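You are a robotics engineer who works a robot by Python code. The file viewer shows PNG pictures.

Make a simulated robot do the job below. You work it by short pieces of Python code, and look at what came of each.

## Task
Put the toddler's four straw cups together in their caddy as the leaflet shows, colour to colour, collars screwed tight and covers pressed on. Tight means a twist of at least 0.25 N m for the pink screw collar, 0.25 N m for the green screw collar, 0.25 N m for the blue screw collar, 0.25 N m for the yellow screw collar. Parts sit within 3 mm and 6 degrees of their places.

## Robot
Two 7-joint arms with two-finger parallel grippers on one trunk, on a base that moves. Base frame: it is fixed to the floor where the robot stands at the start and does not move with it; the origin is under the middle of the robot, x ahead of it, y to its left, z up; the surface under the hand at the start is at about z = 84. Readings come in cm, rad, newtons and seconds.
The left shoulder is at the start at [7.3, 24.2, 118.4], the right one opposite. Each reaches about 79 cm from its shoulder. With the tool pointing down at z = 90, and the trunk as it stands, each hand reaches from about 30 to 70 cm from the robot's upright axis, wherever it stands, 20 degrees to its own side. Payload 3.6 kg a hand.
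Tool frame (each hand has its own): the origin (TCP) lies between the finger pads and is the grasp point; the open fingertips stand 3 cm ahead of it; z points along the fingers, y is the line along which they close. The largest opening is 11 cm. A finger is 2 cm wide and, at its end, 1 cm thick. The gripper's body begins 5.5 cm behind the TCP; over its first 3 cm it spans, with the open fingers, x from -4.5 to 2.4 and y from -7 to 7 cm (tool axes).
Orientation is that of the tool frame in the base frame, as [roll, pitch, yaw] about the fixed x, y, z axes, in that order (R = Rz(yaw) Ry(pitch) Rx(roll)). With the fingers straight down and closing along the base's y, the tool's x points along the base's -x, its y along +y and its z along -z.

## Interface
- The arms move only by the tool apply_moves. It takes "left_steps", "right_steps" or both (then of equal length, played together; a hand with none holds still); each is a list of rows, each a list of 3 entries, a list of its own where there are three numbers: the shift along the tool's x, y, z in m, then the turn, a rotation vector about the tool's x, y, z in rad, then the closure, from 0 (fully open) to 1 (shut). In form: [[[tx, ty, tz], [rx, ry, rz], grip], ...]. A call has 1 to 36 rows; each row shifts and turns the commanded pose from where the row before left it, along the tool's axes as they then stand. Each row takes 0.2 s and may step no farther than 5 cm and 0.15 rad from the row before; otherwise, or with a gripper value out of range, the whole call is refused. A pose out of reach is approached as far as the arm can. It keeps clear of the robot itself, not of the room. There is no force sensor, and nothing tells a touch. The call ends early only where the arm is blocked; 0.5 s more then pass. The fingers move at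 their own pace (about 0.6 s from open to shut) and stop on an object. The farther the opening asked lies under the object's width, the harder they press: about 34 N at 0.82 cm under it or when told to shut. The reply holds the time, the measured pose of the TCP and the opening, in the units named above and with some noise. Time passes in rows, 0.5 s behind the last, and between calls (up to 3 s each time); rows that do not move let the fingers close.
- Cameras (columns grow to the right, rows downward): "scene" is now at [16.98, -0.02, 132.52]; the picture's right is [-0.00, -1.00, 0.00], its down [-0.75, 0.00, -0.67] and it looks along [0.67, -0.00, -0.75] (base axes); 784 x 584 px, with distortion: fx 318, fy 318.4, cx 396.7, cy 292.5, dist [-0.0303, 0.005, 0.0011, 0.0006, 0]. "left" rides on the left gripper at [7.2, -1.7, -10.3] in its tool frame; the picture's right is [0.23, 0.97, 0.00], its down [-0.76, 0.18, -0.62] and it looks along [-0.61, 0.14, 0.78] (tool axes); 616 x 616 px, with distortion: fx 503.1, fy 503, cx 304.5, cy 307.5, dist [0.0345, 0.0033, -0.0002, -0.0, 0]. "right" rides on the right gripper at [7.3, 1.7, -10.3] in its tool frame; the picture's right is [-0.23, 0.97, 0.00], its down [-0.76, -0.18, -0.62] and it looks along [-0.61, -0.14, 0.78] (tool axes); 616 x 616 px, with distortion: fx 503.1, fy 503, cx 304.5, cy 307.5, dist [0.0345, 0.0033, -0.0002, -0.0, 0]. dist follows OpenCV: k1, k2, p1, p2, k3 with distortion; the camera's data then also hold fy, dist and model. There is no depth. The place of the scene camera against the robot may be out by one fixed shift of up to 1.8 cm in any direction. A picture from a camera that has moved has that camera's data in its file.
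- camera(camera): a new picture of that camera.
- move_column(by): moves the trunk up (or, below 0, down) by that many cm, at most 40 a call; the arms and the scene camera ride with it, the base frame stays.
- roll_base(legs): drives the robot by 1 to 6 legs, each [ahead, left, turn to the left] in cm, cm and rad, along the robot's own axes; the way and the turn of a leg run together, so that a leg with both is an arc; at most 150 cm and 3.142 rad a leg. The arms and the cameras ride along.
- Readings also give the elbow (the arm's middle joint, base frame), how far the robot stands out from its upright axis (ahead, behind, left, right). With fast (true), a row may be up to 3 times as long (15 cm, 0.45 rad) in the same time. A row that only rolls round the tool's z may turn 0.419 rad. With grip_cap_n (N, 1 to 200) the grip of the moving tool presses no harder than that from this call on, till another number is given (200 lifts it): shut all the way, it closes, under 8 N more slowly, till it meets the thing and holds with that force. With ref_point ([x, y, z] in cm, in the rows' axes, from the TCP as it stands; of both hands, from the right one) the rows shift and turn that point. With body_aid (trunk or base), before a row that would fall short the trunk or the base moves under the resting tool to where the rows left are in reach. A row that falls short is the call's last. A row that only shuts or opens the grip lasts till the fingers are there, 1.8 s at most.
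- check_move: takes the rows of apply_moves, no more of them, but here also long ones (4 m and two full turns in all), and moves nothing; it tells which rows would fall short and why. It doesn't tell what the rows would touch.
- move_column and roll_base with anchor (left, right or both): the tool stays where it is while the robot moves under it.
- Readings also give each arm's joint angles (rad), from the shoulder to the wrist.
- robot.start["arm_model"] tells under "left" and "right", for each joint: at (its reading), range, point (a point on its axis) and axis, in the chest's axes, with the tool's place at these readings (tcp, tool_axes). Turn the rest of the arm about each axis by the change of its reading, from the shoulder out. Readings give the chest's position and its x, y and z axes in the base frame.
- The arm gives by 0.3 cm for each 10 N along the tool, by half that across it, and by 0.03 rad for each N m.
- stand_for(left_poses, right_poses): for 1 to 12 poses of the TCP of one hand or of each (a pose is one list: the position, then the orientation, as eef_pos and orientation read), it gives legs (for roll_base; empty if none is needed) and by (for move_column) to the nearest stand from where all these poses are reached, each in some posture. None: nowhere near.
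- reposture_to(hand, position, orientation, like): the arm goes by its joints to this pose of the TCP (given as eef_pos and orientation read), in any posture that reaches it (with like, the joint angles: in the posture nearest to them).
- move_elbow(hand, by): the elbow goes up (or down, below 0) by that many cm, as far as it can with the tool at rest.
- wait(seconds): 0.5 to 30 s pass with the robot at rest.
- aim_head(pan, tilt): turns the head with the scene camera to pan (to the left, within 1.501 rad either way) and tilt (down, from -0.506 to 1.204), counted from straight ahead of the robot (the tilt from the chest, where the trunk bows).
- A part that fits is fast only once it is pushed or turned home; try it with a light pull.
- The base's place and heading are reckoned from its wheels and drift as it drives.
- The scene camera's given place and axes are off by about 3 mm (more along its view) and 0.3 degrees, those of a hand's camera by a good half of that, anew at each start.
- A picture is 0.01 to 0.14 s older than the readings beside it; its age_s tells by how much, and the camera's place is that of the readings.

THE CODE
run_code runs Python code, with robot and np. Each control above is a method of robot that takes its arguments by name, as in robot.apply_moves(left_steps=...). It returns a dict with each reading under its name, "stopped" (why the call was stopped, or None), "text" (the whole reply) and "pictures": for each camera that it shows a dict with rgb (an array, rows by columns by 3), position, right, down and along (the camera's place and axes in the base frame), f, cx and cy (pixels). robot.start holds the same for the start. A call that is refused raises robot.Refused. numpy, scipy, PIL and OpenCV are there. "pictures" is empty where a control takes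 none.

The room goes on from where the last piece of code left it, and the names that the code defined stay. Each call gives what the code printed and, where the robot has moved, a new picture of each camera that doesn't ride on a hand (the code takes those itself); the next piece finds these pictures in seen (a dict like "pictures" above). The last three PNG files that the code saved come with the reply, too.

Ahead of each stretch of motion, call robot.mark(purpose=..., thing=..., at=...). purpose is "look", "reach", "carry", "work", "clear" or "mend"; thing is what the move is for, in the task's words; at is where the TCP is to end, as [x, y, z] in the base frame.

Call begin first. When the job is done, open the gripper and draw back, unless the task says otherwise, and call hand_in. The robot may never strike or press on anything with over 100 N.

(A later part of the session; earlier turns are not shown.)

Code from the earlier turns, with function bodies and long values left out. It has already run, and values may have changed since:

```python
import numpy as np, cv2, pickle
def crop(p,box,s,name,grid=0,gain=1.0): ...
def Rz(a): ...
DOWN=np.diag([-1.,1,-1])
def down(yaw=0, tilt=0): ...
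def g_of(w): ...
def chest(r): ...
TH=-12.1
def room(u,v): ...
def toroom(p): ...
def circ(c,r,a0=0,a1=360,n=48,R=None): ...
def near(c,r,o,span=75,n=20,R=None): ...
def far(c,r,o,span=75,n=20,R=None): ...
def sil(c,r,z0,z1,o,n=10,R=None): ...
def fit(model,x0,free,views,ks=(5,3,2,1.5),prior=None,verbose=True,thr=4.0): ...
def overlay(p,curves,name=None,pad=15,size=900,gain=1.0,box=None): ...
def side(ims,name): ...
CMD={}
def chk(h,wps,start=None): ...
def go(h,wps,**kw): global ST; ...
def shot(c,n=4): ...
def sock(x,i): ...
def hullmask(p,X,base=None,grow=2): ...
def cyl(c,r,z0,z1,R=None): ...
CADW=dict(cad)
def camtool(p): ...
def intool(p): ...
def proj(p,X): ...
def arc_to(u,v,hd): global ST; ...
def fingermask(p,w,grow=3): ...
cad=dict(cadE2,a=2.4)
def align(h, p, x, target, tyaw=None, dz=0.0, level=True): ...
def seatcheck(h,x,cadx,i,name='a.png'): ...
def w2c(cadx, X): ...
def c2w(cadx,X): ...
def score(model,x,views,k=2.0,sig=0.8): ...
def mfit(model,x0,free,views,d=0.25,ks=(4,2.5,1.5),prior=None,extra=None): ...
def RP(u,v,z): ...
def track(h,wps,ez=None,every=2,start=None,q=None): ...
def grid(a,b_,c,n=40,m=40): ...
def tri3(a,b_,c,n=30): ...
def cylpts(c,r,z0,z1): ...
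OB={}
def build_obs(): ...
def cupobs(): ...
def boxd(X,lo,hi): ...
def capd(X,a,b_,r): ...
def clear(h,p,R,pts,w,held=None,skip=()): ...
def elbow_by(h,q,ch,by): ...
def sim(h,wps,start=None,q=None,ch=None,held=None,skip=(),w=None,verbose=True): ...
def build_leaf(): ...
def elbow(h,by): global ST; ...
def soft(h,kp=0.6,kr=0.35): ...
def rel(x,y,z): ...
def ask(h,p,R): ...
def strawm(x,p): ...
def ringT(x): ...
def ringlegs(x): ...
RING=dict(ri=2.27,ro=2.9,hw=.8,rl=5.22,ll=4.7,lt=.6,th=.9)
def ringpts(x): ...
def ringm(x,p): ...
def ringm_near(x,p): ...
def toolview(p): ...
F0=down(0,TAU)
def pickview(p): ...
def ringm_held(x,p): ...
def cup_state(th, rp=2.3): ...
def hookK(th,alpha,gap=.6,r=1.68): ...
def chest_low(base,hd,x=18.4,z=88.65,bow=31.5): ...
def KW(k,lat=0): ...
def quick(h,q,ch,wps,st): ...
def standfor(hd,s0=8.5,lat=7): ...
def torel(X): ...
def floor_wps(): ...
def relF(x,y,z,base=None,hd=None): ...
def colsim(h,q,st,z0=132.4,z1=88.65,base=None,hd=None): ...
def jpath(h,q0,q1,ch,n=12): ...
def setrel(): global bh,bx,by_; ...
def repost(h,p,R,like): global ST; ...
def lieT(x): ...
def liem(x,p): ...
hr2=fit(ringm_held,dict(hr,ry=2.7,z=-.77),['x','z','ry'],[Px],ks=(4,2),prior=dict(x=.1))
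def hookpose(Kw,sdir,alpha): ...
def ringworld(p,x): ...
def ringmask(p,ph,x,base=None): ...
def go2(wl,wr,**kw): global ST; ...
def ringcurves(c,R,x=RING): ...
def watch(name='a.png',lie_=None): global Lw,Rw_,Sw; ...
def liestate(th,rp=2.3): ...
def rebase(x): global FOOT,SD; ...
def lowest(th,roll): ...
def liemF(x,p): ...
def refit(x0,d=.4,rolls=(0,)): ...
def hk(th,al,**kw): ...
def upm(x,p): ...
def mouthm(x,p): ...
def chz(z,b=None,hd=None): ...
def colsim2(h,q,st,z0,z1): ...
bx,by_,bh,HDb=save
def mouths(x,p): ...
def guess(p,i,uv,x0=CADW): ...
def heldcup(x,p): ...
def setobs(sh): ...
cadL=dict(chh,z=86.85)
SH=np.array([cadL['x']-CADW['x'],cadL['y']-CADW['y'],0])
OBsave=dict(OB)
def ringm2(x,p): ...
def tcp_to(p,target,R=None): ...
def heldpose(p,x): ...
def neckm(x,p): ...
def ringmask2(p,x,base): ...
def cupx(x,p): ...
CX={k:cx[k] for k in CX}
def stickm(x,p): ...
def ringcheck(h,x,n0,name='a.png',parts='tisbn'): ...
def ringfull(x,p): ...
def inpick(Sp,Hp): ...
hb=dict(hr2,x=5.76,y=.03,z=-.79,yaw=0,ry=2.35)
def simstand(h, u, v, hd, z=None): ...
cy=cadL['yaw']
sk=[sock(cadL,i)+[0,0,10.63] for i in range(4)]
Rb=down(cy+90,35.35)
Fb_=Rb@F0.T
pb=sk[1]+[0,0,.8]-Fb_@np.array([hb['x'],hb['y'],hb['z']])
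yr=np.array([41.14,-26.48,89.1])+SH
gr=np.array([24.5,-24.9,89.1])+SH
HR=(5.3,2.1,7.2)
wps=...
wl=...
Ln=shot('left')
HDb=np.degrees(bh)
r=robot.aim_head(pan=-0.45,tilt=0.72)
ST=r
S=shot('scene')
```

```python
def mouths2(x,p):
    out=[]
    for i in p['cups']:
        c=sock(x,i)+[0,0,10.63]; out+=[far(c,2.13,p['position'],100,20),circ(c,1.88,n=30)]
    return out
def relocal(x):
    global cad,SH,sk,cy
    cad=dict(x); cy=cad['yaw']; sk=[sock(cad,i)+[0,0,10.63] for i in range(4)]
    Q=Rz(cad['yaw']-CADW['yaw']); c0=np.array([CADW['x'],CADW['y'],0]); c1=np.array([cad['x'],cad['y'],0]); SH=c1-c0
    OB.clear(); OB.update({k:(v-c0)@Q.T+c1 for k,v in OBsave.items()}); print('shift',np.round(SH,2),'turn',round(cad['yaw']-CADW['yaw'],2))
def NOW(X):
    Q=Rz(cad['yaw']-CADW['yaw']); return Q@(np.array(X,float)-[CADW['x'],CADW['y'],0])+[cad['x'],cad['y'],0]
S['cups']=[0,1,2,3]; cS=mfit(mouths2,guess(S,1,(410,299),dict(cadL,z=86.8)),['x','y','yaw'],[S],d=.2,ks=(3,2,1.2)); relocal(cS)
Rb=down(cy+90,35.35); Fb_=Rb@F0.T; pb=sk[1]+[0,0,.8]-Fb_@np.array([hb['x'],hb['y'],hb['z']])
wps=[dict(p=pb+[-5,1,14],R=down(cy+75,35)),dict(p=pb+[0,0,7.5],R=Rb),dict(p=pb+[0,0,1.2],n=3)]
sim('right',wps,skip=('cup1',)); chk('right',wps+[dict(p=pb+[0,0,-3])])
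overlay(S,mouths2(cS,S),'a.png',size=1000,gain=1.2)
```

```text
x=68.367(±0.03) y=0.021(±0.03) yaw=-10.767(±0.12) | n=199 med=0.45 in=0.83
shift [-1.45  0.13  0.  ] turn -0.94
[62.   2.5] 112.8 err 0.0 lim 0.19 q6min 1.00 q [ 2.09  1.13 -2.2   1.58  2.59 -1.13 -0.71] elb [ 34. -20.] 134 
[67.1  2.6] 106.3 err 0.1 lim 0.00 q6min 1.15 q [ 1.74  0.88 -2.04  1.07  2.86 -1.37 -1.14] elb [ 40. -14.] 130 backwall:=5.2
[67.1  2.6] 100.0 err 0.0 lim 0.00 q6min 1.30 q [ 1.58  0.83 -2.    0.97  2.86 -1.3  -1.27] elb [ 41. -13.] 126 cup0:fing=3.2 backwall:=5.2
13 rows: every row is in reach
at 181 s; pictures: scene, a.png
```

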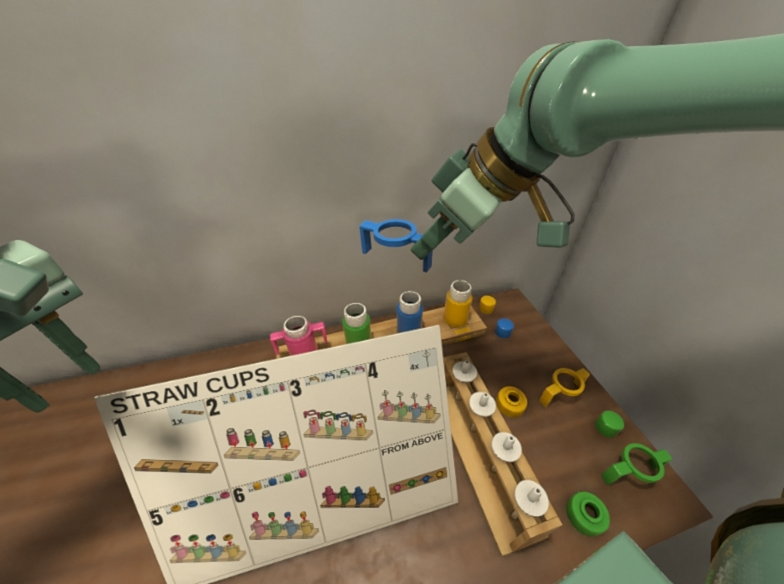

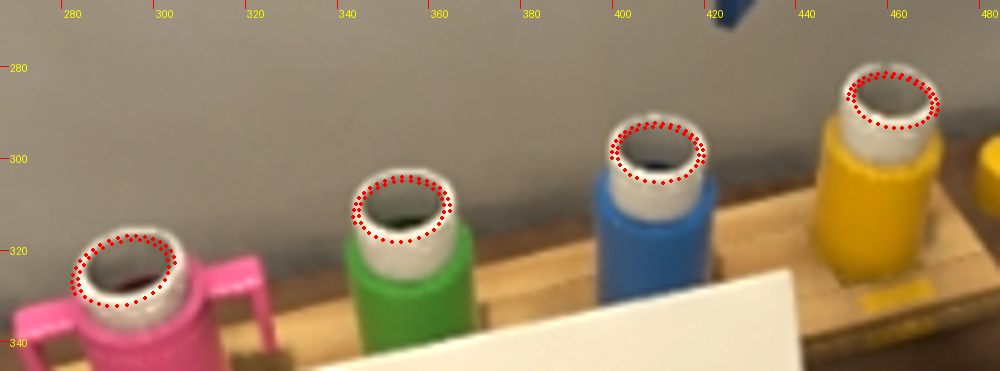

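```python
def mouths3(x,p):
    out=[]; o=p['position']
    for i in p['cups']:
        c=sock(x,i)+[0,0,10.63]; out+=[far(c,2.2,o,95,20),near(c,1.83,o,60,10),near(c-[0,0,2.73],2.2,o,60,10)][:2 if i in p.get('ringed',()) else 3]
        if i not in p.get('ringed',()): out+=sil(c-[0,0,11.43],2.88,5.5,8,o,4)
    return out
S['ringed']=[3]
cS=fit(mouths3,guess(S,1,(409.6,297.3),dict(cadL,z=86.8)),['x','y','yaw'],[S],ks=(2,1.5,1.2)); relocal(cS)
overlay(S,mouths3(cS,S),'a.png',size=1400,gain=1.2)
```

```text
x=68.903(±0.02) y=-0.311(±0.02) yaw=-10.522(±0.09) | n=174 med=0.17 in=1.00
shift [-0.92 -0.2   0.  ] turn -0.69
at 181 s; pictures: a.png
```

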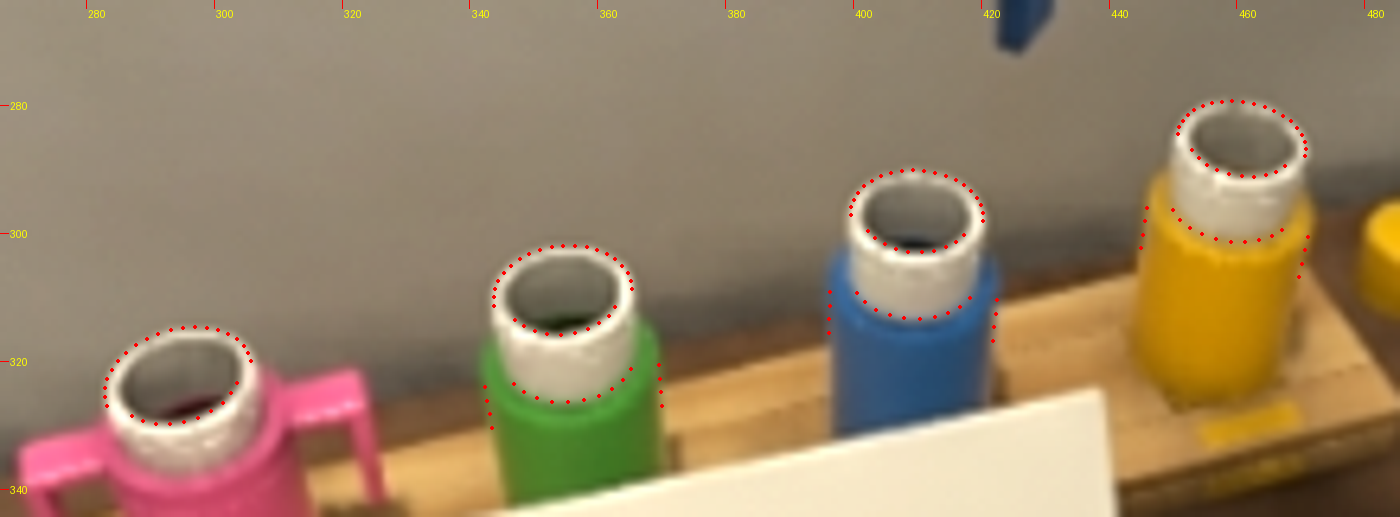

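```python
Rb=down(cy+90,35.35); Fb_=Rb@F0.T; pb=sk[1]+[0,0,.8]-Fb_@np.array([hb['x'],hb['y'],hb['z']])
go('right',[dict(p=pb+[-5,1,14],R=down(cy+75,35)),dict(p=pb+[0,0,7.0],R=Rb),dict(p=pb+[0,0,1.0],n=4)])
Ra=shot('right'); S=shot('scene'); c,Rr=ringworld(Ra,hb)
nb=dict(CX,x=sk[1][0],y=sk[1][1],z=sk[1][2]); Ra['cparts']='tisbn'
side([overlay(Ra,cupx(nb,Ra)+ringcurves(c,Rr),size=1000,box=(0,0,616,450),gain=1.3),overlay(S,ringcurves(c,Rr)+[circ(sk[1],2.2)],size=800,gain=1.2)],'a.png')
```

```text
t 184.3 stopped None chest [14.77, 25.59, 129.01]
  right [66.84, -11.96, 99.8] dev [ 0.06  -0.054  0.017] [0.003 0.003 0.007] w 1.75 q [1.33, 0.826, -1.457, 0.906, 2.55, -1.51, -1.091] elb [ 40. -13.] 121.76
at 184 s; pictures: scene, a.png
```

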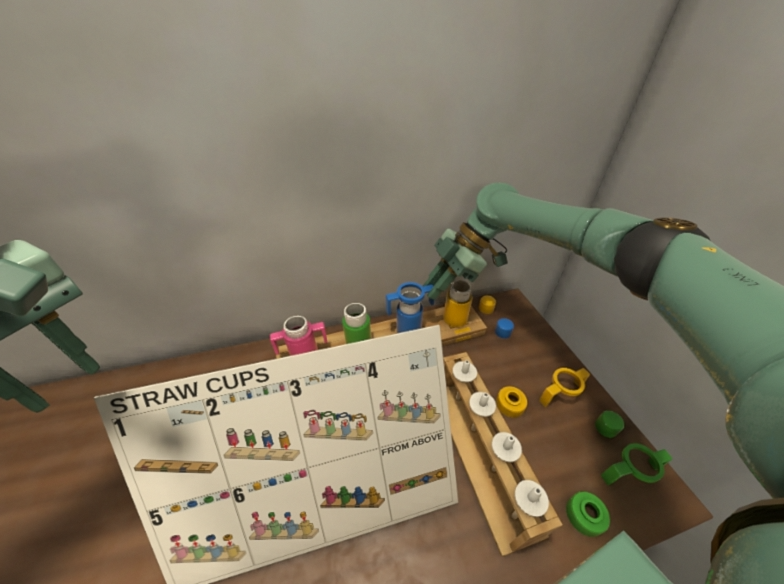

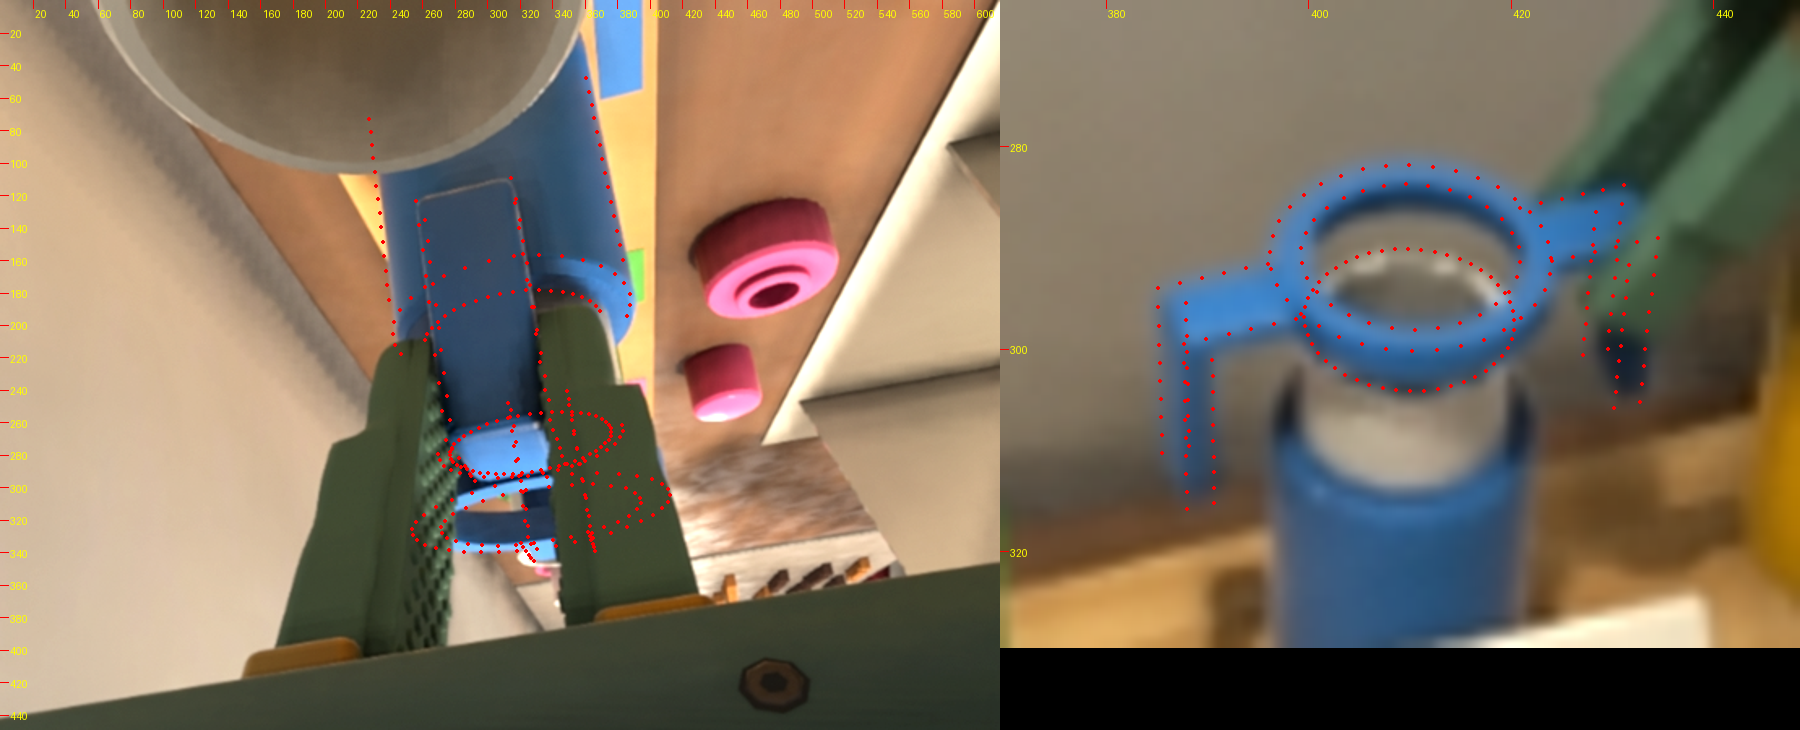

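```python
def mask_ring(p,c,R,base,dil=7):
    im=np.zeros(base.shape,np.uint8)
    def hull(P): cv2.fillConvexPoly(im,cv2.convexHull(np.round(proj(p,c+np.array(P)@R.T)).astype(np.int32)),1)
    for a in np.radians(np.arange(0,360,10)): hull([[r*np.cos(b),r*np.sin(b),z] for r in (2.26,2.9) for b in (a,a+np.radians(10)) for z in (0,-.8)])
    for s in (-1,1): hull([[s*r,y,z] for r in (2.8,5.28) for y in (-.9,.9) for z in (-.1,-.8)]); hull([[s*r,y,z] for r in (4.6,5.28) for y in (-.9,.9) for z in (-.1,-4.95)])
    return base|(cv2.dilate(im,np.ones((dil,dil),np.uint8))>0)
def bluecheck(Ra,S,hb0):
    Tr=pickview(Ra); Tr['mask']=fingermask(Ra,1.75); h5=fit(ringm_held,hb0,['y','z','ry'],[Tr],ks=(3,1.5)); c,Rr=ringworld(Ra,h5)
    Ra['mask']=fingermask(Ra,1.75); Ra['cparts']='ti'; X=sk[0]; ny=mfit(cupx,dict(CX,rt=2.11,x=X[0],y=X[1],z=X[2]),['x','y','z'],[Ra],d=.15,ks=(12,6,3,1.5)); Y=np.array([ny['x'],ny['y'],ny['z']])
    Ra['mask']=hullmask(Ra,cyl(Y,2.2,-2.7,0),mask_ring(Ra,c,Rr,fingermask(Ra,1.75)),3); Ra['cparts']='sbn'
    X=Y+sk[1]-sk[0]; print('from yellow',X); n1=mfit(cupx,dict(CX,x=X[0],y=X[1],z=X[2]),['x','y'],[Ra],d=.1); n2=fit(cupx,n1,['x','y','z'],[Ra],ks=(2,1.5))
    bot=c-.8*Rr[:,2]; Q=Rz(-cy)
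    for n in (n1,n2): print(' hand cam: neck - ring bottom (across, along, up)',Q@(np.array([n['x'],n['y'],n['z']])-bot))
    print(' ring tilt',np.degrees(Q@Rr[:,2])[:2])
    S.pop('mask',None); xr=dict(RING,x=c[0],y=c[1],z=c[2],yaw=cy+90,ry=0,rx=0)
    S['mask']=hullmask(S,camtool(Ra)[0]+np.array([[a,b_,z] for a in (-1.1,1.1) for b_ in (-2.7,2.7) for z in (-6,3)])@camtool(Ra)[1].T,np.zeros(S['rgb'].shape[:2],bool),1)
    rs=mfit(ringfull,xr,['x','y'],[S],d=.1,ks=(1.5,1.2))
    print(' scene cam: neck - ring',Q@(sk[1]-np.array([rs['x'],rs['y'],rs['z']-.8])))
    Ra['cparts']='sbn'
    side([overlay(Ra,cupx(n1,Ra)+cupx(ny,dict(Ra,cparts='ti')),size=1000,box=(40,0,440,300),gain=1.3),overlay(S,ringfull(rs,S)+mouths3(cad,dict(S,cups=[1])),size=800,gain=1.2)],'a.png')
    return h5,n1,rs
h5,n1,rs=bluecheck(Ra,S,hb)
S.pop('mask'); fit(mouths3,cad,['x','y','yaw'],[dict(S,cups=[2,3],ringed=[3])],ks=(1.5,1.2));
```

```text
y=0.011(±0.00) z=-0.794(±0.01) ry=3.571(±0.23) | n=44 med=0.21 in=0.84
x=65.488(±0.01) y=-18.124(±0.02) z=97.653(±0.01) | n=43 med=0.21 in=0.84
from yellow [67.68  -6.326 97.653]
x=67.681(±0.01) y=-6.318(±0.03) | n=30 med=0.18 in=0.90
x=67.689(±0.01) y=-6.265(±0.03) z=97.582(±0.03) | n=32 med=0.09 in=0.91
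 hand cam: neck - ring bottom (across, along, up) [-0.149 -0.137 -0.726]
 hand cam: neck - ring bottom (across, along, up) [-0.15  -0.084 -0.797]
 ring tilt [0.132 1.205]
x=67.848(±0.04) y=-6.315(±0.04) | n=77 med=0.27 in=0.97
 scene cam: neck - ring [-0.059  0.096 -0.949]
x=68.946(±0.06) y=-0.309(±0.03) yaw=-10.359(±0.25) | n=78 med=0.16 in=1.00
at 184 s; pictures: a.png
```

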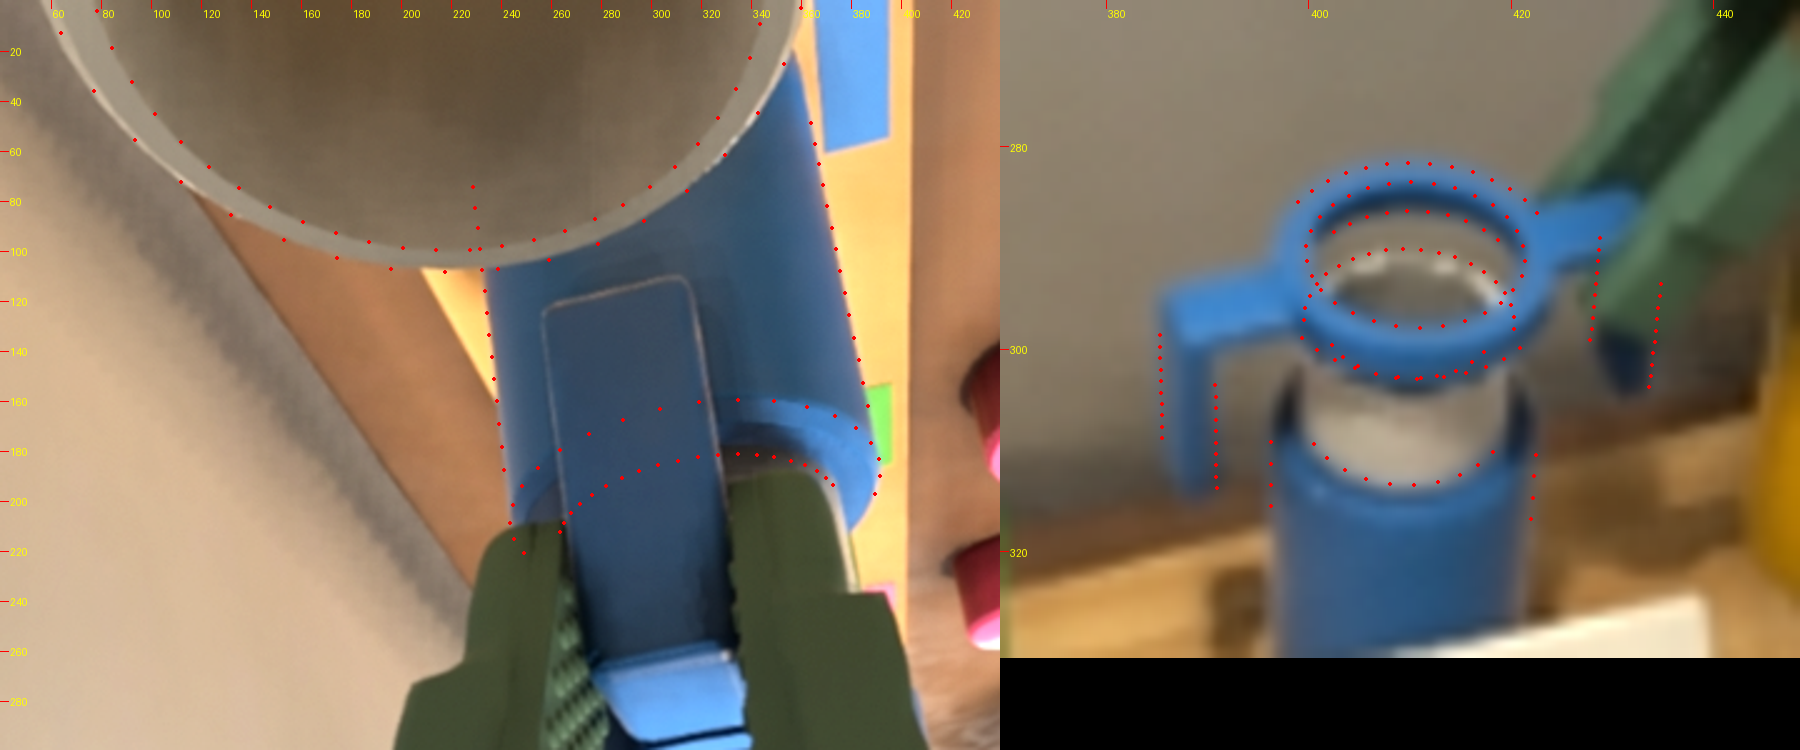

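```python
e=Rz(cy)@np.array([-.15,.09,0])
go('right',[dict(d=e+[0,0,-.45],n=1),dict(d=[0,0,-.75],n=2)])
Rb2=shot('right'); S=shot('scene')
h6,n1,rs=bluecheck(Rb2,S,hb)
crop(S,(380,275,445,330),14,'b.png',5,1.2)
```

```text
t 185.4 stopped None chest [14.76, 25.6, 129.02]
  right [66.68, -11.68, 98.59] dev [0.031 0.11  0.007] [0.003 0.003 0.007] w 1.75 q [1.306, 0.815, -1.45, 0.894, 2.541, -1.492, -1.114] elb [ 40. -12.] 121.3
y=0.010(±0.01) z=-0.812(±0.01) ry=2.824(±0.23) | n=28 med=0.25 in=1.00
x=65.467(±0.01) y=-18.170(±0.01) z=97.614(±0.01) | n=45 med=0.39 in=0.71
from yellow [67.658 -6.371 97.614]
x=67.623(±0.01) y=-6.249(±0.04) | n=17 med=0.06 in=1.00
x=67.623(±0.20) y=-6.245(±2.74) z=97.639(±113482.53) | n=17 med=0.07 in=1.00
 hand cam: neck - ring bottom (across, along, up) [-0.008 -0.111  0.394]
 hand cam: neck - ring bottom (across, along, up) [-0.008 -0.106  0.419]
 ring tilt [0.276 0.418]
x=67.717(±0.03) y=-6.179(±0.03) | n=75 med=0.20 in=0.96
 scene cam: neck - ring [ 0.094 -0.014  0.21 ]
at 185 s; pictures: scene, a.png, b.png
```

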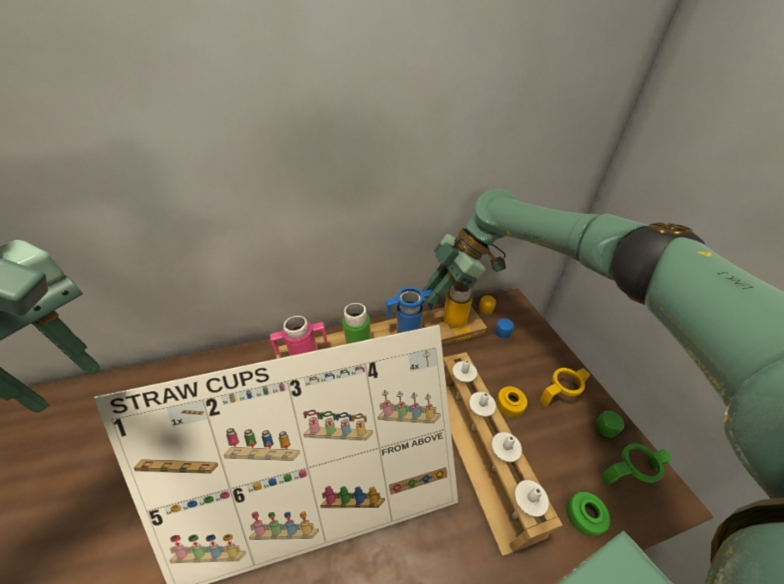

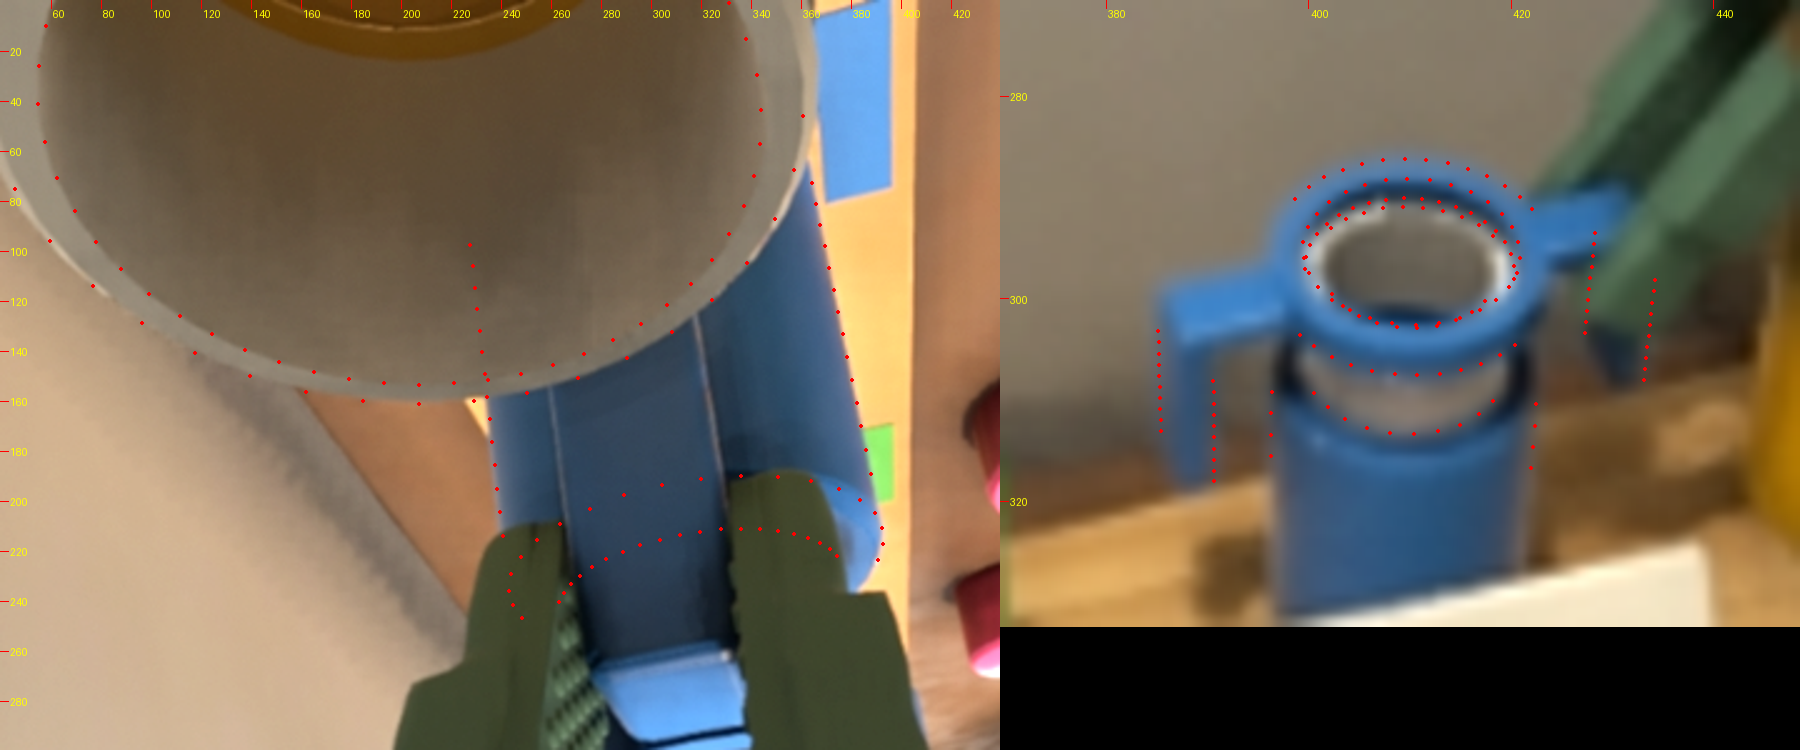

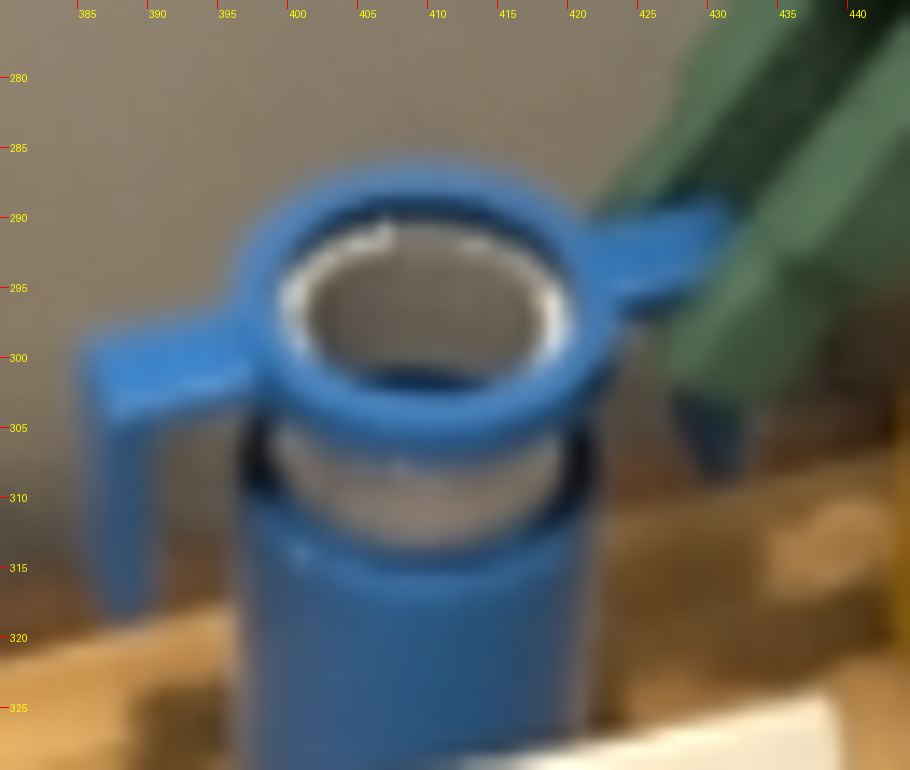

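```python
go('right',[dict(d=[0,0,-2.4],n=4)])
Rb3=shot('right'); S=shot('scene')
Tr=pickview(Rb3); Tr['mask']=fingermask(Rb3,1.75)
side([crop(S,(380,275,480,340),10,None,5,1.2),crop(Rb3,(0,0,616,450),1.45,None,40,1.2)],'a.png')
```

```text
t 186.4 stopped None chest [14.77, 25.59, 129.01]
  right [66.72, -11.83, 96.25] dev [ 0.071 -0.04   0.067] [0.003 0.003 0.007] w 1.75 q [1.258, 0.78, -1.435, 0.831, 2.532, -1.471, -1.169] elb [ 40. -11.] 120.29
at 186 s; pictures: scene, a.png
```

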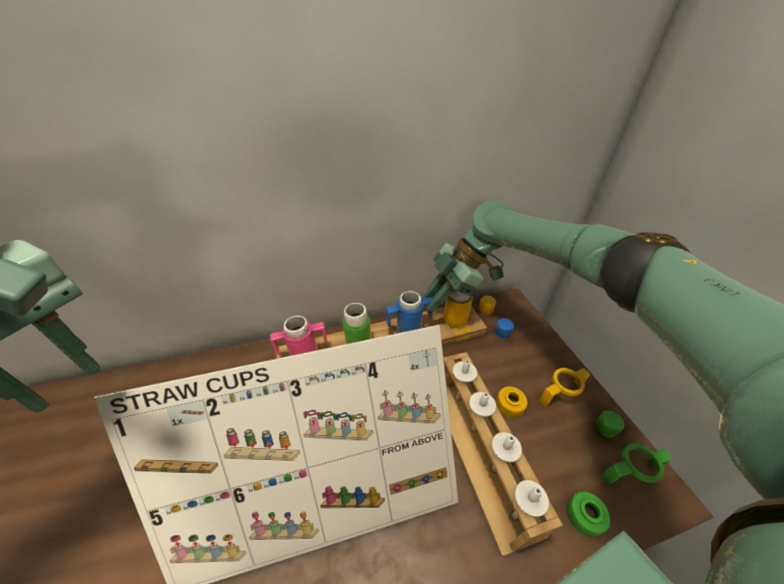

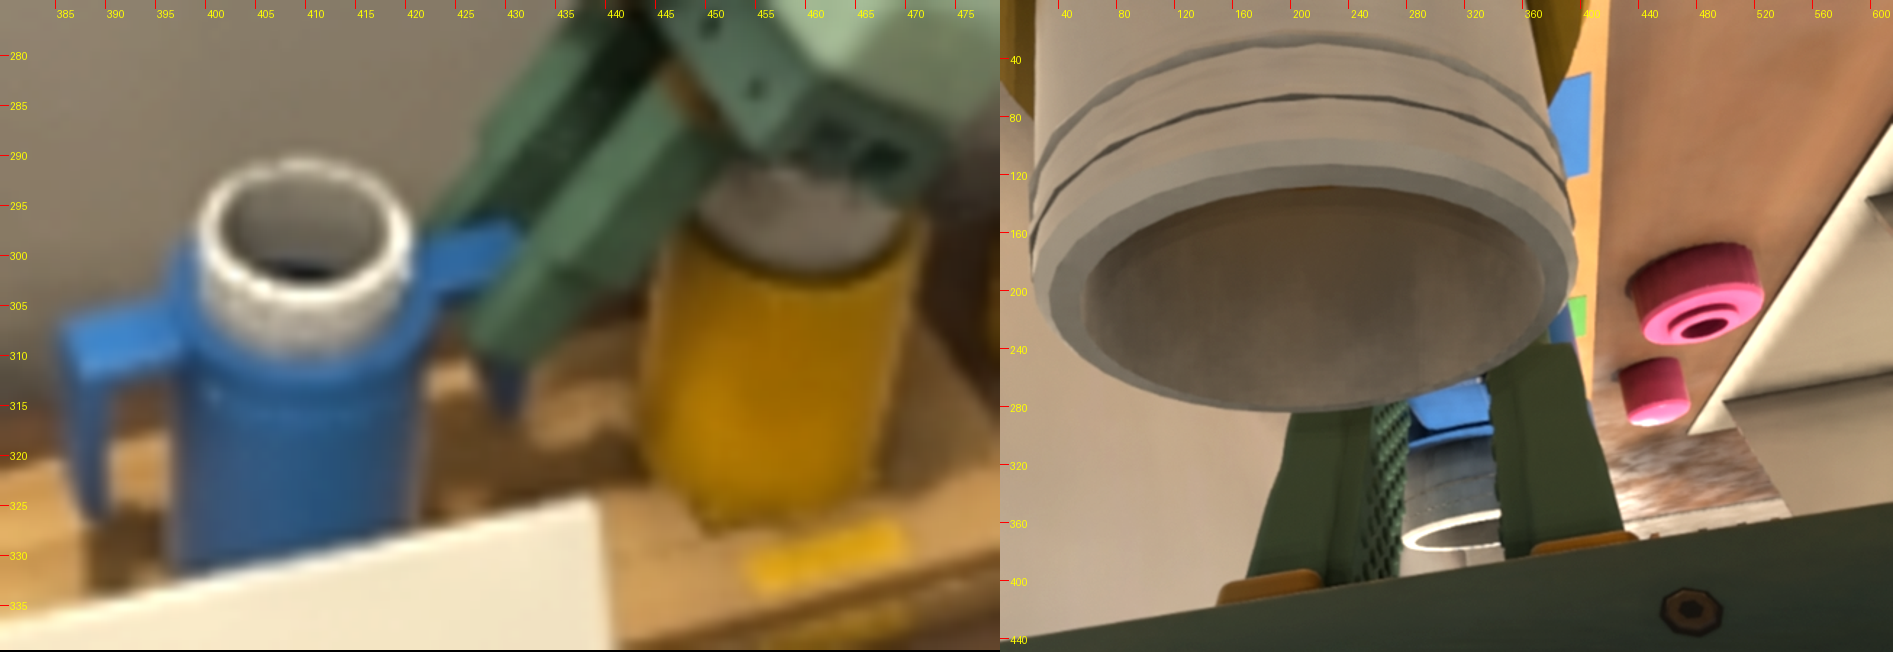

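```python
yr=NOW([41.14,-26.48,89.1]); gr=NOW([24.5,-24.9,89.1])
ry0=mfit(ringm,dict(RING,rl=5.27,x=yr[0],y=yr[1],z=89.1,yaw=87.2),['x','y','yaw'],[S],d=.3,ks=(3,2,1.2))
rg0=mfit(ringm,dict(RING,rl=5.27,x=gr[0],y=gr[1],z=89.1,yaw=73.2),['x','y','yaw'],[S],d=.3,ks=(3,2,1.2)); print(yr,gr)
yr=np.array([ry0['x'],ry0['y'],89.1]); gr=np.array([rg0['x'],rg0['y'],89.1])
wps=[dict(g=g_of(3.2),g0=g_of(3.2),n=2),dict(d=[0,0,8.5]),dict(p=yr+[3,2,16],R=down(ry0['yaw'],5),g=g_of(7.6)),dict(p=yr+[0,0,6.5],R=down(ry0['yaw']))]
sim('right',wps,skip=('cup1','yring')); chk('right',wps)
overlay(S,ringm(ry0,S)+ringm(rg0,S),'a.png',size=1000,gain=1.2)
```

```text
x=39.716(±0.02) y=-26.270(±0.03) yaw=87.820(±0.37) | n=101 med=0.24 in=0.97
x=23.296(±0.01) y=-24.513(±0.02) yaw=74.259(±0.29) | n=100 med=0.16 in=0.98
[ 39.906 -26.328  89.1  ] [ 23.286 -24.547  89.1  ]
[67.6  2.4] 96.2 err 0.0 lim 0.33 q6min 1.46 q [ 1.26  0.78 -1.43  0.83  2.53 -1.46 -1.17] elb [ 40. -11.] 120 cup0:fing=1.3 backwall:=4.7
[67.6  2.4] 104.7 err 0.0 lim 0.31 q6min 1.48 q [ 1.41  0.88 -1.45  1.01  2.56 -1.57 -0.97] elb [ 40. -14.] 124 cup0:fing=2.1 backwall:=4.7
[ 46.9 -14.8] 105.1 err 0.0 lim 0.34 q6min 1.54 q [ 1.45  1.65 -1.55  1.94  2.11 -1.66 -0.81] elb [ 20. -26.] 129 cup0:fing=4.4 backwall:=5.8
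[ 44.3 -17.4] 95.6 err 0.0 lim 0.57 q6min 1.29 q [ 1.32  1.64 -1.74  1.91  1.77 -1.29 -0.92] elb [ 20. -26.] 128 gcover:fing=5.7
15 rows: every row is in reach
at 186 s; pictures: scene, a.png
```

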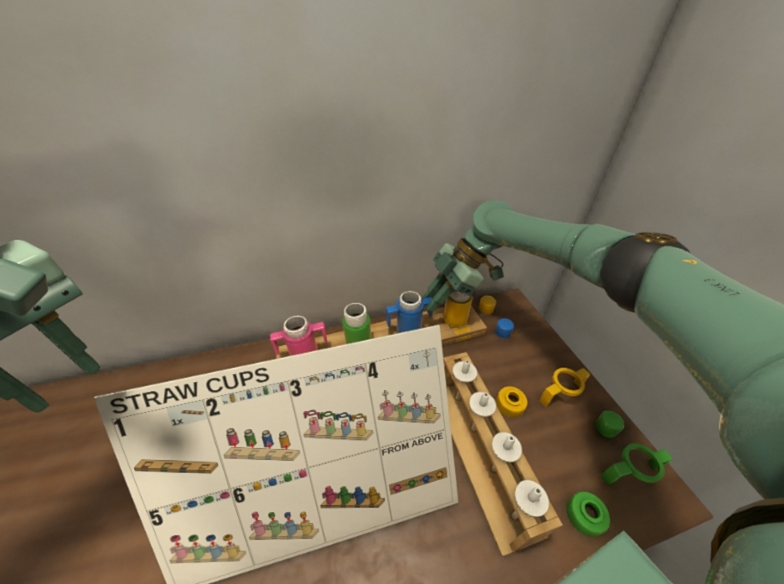

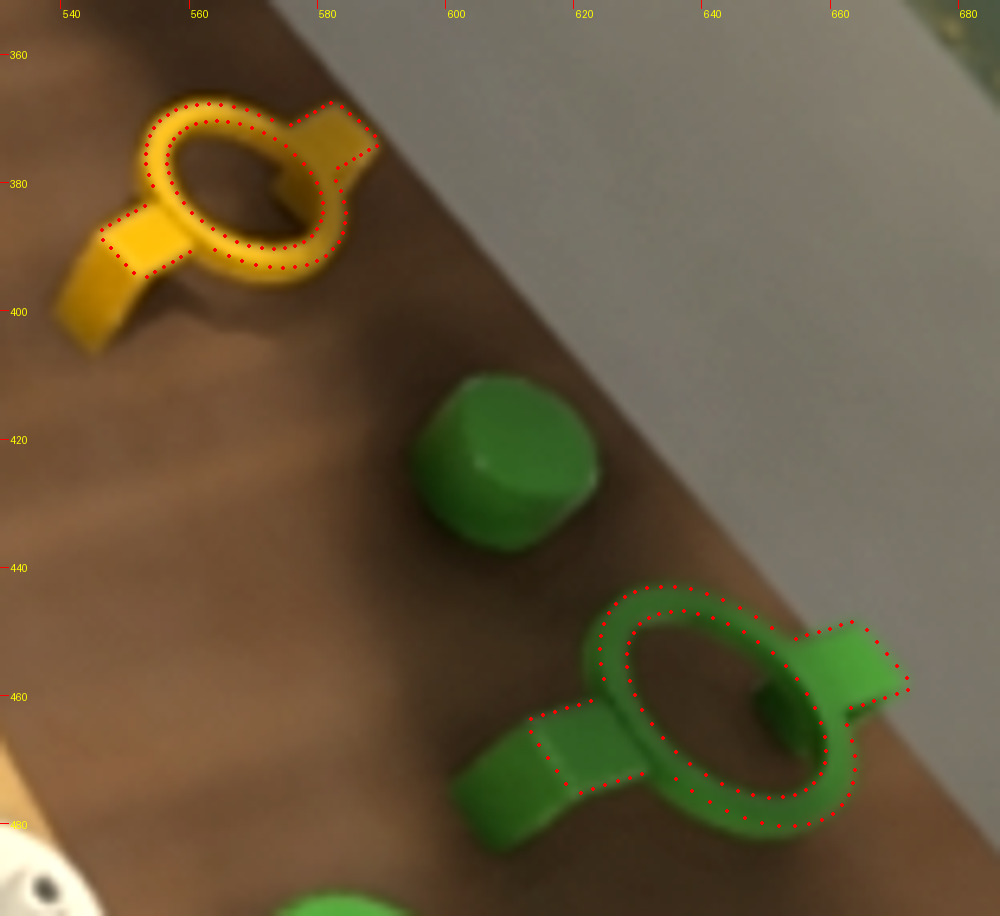

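```python
robot.mark(purpose="clear",thing="blue handle ring",at=[float(v) for v in CMD['right'][0]+[0,0,8.5]])
go('right',wps[:2])
robot.mark(purpose="reach",thing="yellow handle ring",at=[float(v) for v in yr+[0,0,2.1]])
go('right',wps[2:]); soft('right')
def ringlook(h,x0,w=7.6):
    p=shot(h); p['mask']=fingermask(p,w); x=mfit(ringm2,dict(x0,rl=5.27),['x','y','z','yaw'],[p],d=.25,ks=(8,4,2,1.5))
    t,Rt=camtool(p); print('in tool',Rt.T@(np.array([x['x'],x['y'],x['z']])-t))
    overlay(p,ringm2(x,p),'a.png',size=900,box=(60,0,560,380),gain=1.3); return p,x
Rc,ry1=ringlook('right',ry0)
```

```text
t 188.1 stopped None chest [14.75, 25.61, 129.01]
  right [66.5, -11.66, 104.66] dev [-0.149  0.13  -0.023] [-0.003  0.     0.001] w 3.25 q [1.393, 0.883, -1.414, 1.025, 2.534, -1.58, -0.948] elb [ 40. -14.] 123.7
t 190.6 stopped None chest [14.73, 25.59, 129.04]
  right [39.66, -26.32, 95.75] dev [-0.056 -0.05   0.15 ] [-0.002  0.002  0.002] w 7.62 q [1.236, 1.646, -1.663, 1.92, 1.778, -1.293, -0.913] elb [ 20. -26.] 128.32
x=39.819(±0.00) y=-26.472(±0.01) z=89.087(±0.02) yaw=87.605(±0.09) | n=141 med=0.20 in=0.94
in tool [ 0.125 -0.195  6.604]
at 191 s; pictures: scene, a.png
```

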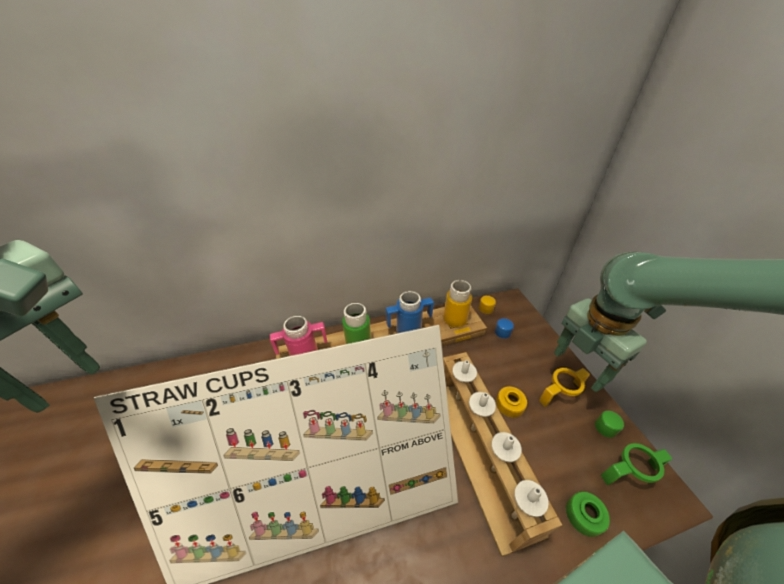

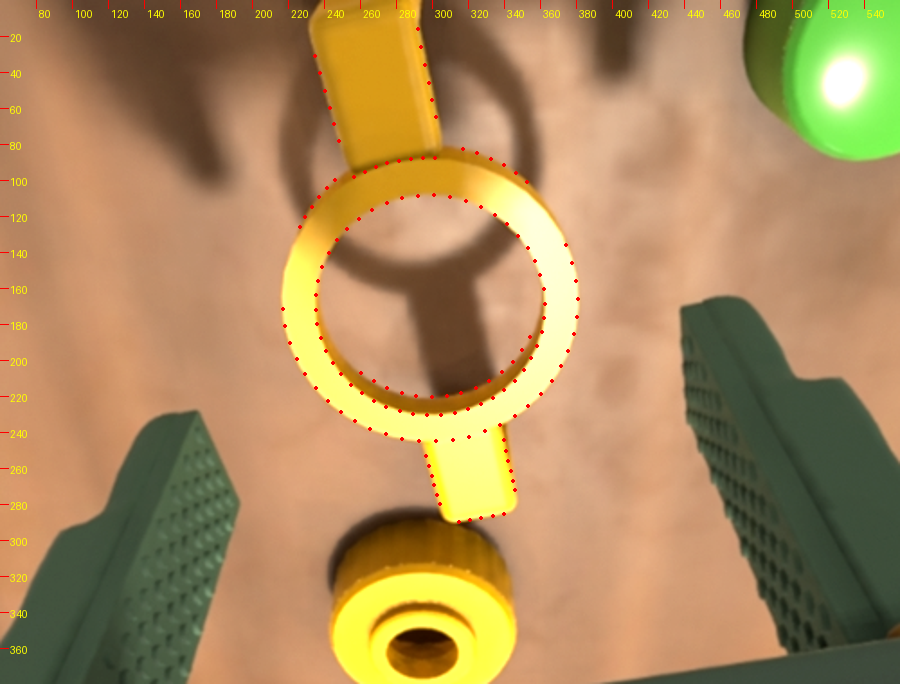

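```python
def ringpick(h,p,x,thing,dest):
    c=np.array([x['x'],x['y'],x['z']]); a_=tcp_to(p,c+[0,0,2.1],down(x['yaw']))
    go(h,[dict(a_,n=3,g=g_of(6.8))]); go(h,[dict(g=1,g0=1,n=1)],grip_cap_n=14)
    robot.mark(purpose="carry",thing=thing,at=[float(v) for v in dest])
    go(h,[dict(d=[0,0,2.0],n=2)])
    q=shot(h); T=intool(q); T['mask']=fingermask(q,5.7)
    hp=mfit(ringm2,dict(RING,rl=5.27,x=0,y=0,z=-2.1,yaw=0,rx=0,ry=0),['x','y','z','yaw','rx','ry'],[T],d=.1)
    overlay(T,ringm2(hp,T),'a.png',size=800,box=(100,0,500,400),gain=1.3); return q,hp
Rd,hy=ringpick('right',Rc,ry1,"yellow handle ring",sk[0]+[0,0,.3])
Rr1=down(cy+90-hy['yaw']); ph=sk[0]+[0,0,.6+.8]-Rr1@DOWN.T@np.array([hy['x'],hy['y'],hy['z']])
wps=[dict(p=yr+[4,1.5,12]),dict(p=ph+[-9,-2,7],R=Rr1),dict(p=ph+[0,0,6]),dict(p=ph,n=3)]
sim('right',wps,held=HR,skip=('yring',),w=5.8);
```

```text
t 191.9 stopped None chest [14.73, 25.59, 129.04]
  right [39.71, -26.18, 91.33] dev [-0.137  0.261  0.145] [-0.005  0.004 -0.002] w 6.8 q [1.161, 1.567, -1.717, 1.836, 1.686, -1.134, -0.935] elb [ 22. -26.] 126.86
t 193.1 stopped None chest [14.74, 25.59, 129.04]
  right [39.76, -26.21, 91.29] dev [-0.087  0.231  0.105] [-0.005  0.006 -0.002] w 5.75 q [1.161, 1.566, -1.717, 1.833, 1.688, -1.136, -0.935] elb [ 23. -26.] 126.78
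t 194.0 stopped None chest [14.74, 25.59, 129.04]
  right [39.76, -26.54, 93.14] dev [-0.087 -0.099 -0.045] [-0.005  0.006 -0.002] w 5.75 q [1.182, 1.602, -1.681, 1.869, 1.726, -1.204, -0.925] elb [ 21. -26.] 127.78
x=-0.021(±0.01) y=0.058(±0.00) z=-2.075(±0.02) yaw=-0.118(±0.06) rx=-0.632(±0.27) ry=-0.033(±0.19) | n=127 med=0.23 in=0.89
[ 47.9 -15.1] 101.1 err 0.0 lim 0.60 q6min 1.25 q [ 1.31  1.59 -1.53  1.91  1.93 -1.54 -0.78] elb [ 22. -26.] 128 ycol:held=2.7 gcover:held=3.0
[59.6 -7.7] 107.9 err 0.0 lim 0.62 q6min 1.58 q [ 1.51  1.18 -1.45  1.58  2.13 -1.9  -0.43] elb [ 34. -20.] 127 cup0:held=2.7 rack:held=5.7
[68.  -3.8] 106.9 err 0.0 lim 0.74 q6min 1.90 q [ 1.51  0.86 -1.44  1.13  2.09 -1.9  -0.56] elb [ 41. -13.] 126 cup0:held=2.3 cup1:held=3.8 backwall:=4.4
[68.  -3.8] 100.9 err 0.0 lim 0.80 q6min 1.75 q [ 1.4   0.83 -1.44  1.08  1.99 -1.75 -0.65] elb [ 41. -12.] 124 cup0:held=-2.3 cup1:held=3.8 backwall:=4.4
at 194 s; pictures: scene, a.png
```

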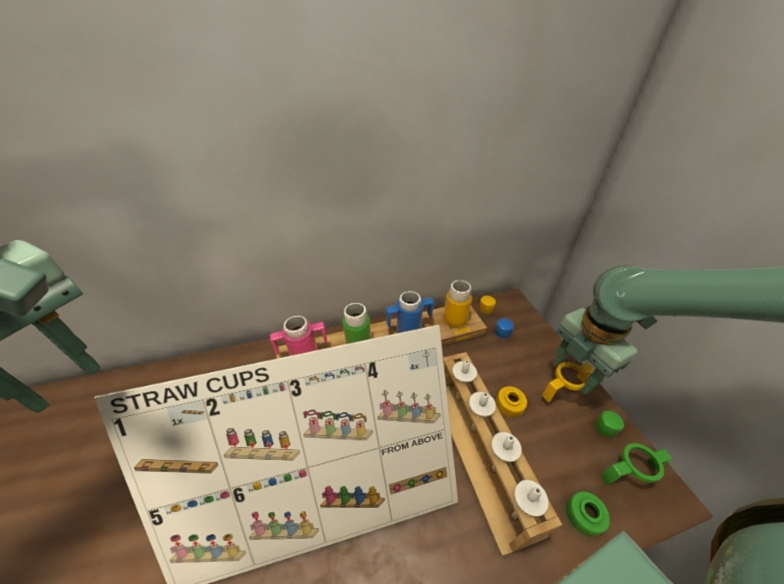

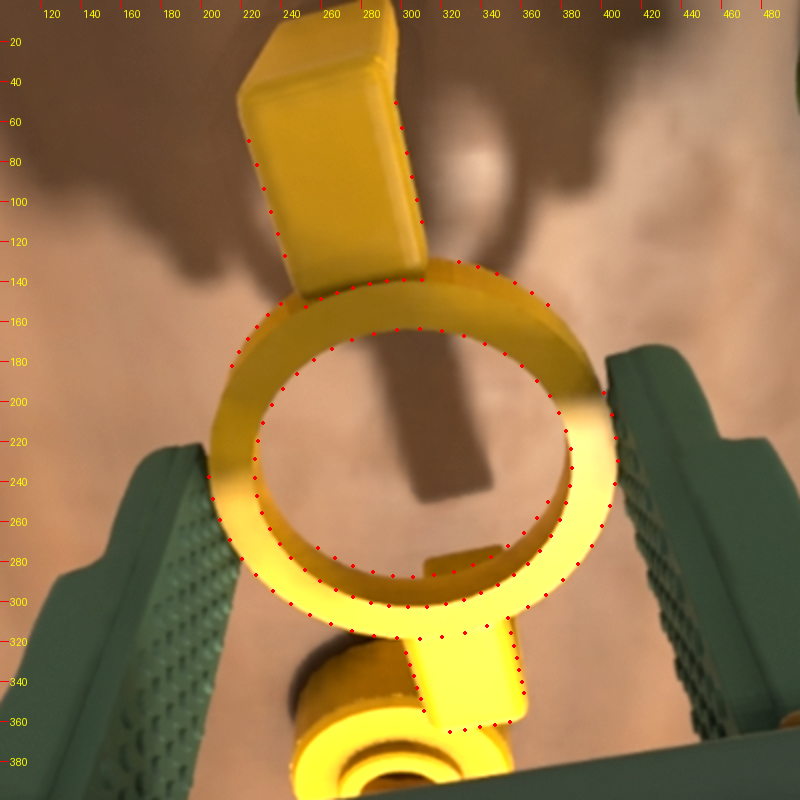

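```python
wps[-1]=dict(p=ph+[0,0,.2],n=3); go('right',wps)
CX['rt']=2.12
Re,hy2,n1=ringcheck('right',hy,dict(CX,x=65.48,y=-18.15,z=97.6))
```

```text
t 197.0 stopped None chest [14.73, 25.64, 128.79]
  right [65.62, -17.92, 101.11] dev [-0.057  0.078  0.005] [-0.001 -0.002  0.001] w 5.75 q [1.445, 0.836, -1.517, 1.093, 2.019, -1.714, -0.658] elb [ 41. -13.] 124.31
x=-0.035(±0.01) y=0.053(±0.00) z=-2.047(±0.02) yaw=0.236(±0.07) rx=-0.227(±0.30) ry=0.109(±0.16) | n=119 med=0.20 in=0.94
x=65.474(±0.01) y=-18.020(±0.01) z=97.738(±0.02) | n=71 med=0.32 in=0.93
neck top - ring bottom [-0.117 -0.071 -0.518] tilt [-0.332  0.173]
at 197 s; pictures: scene, a.png
```

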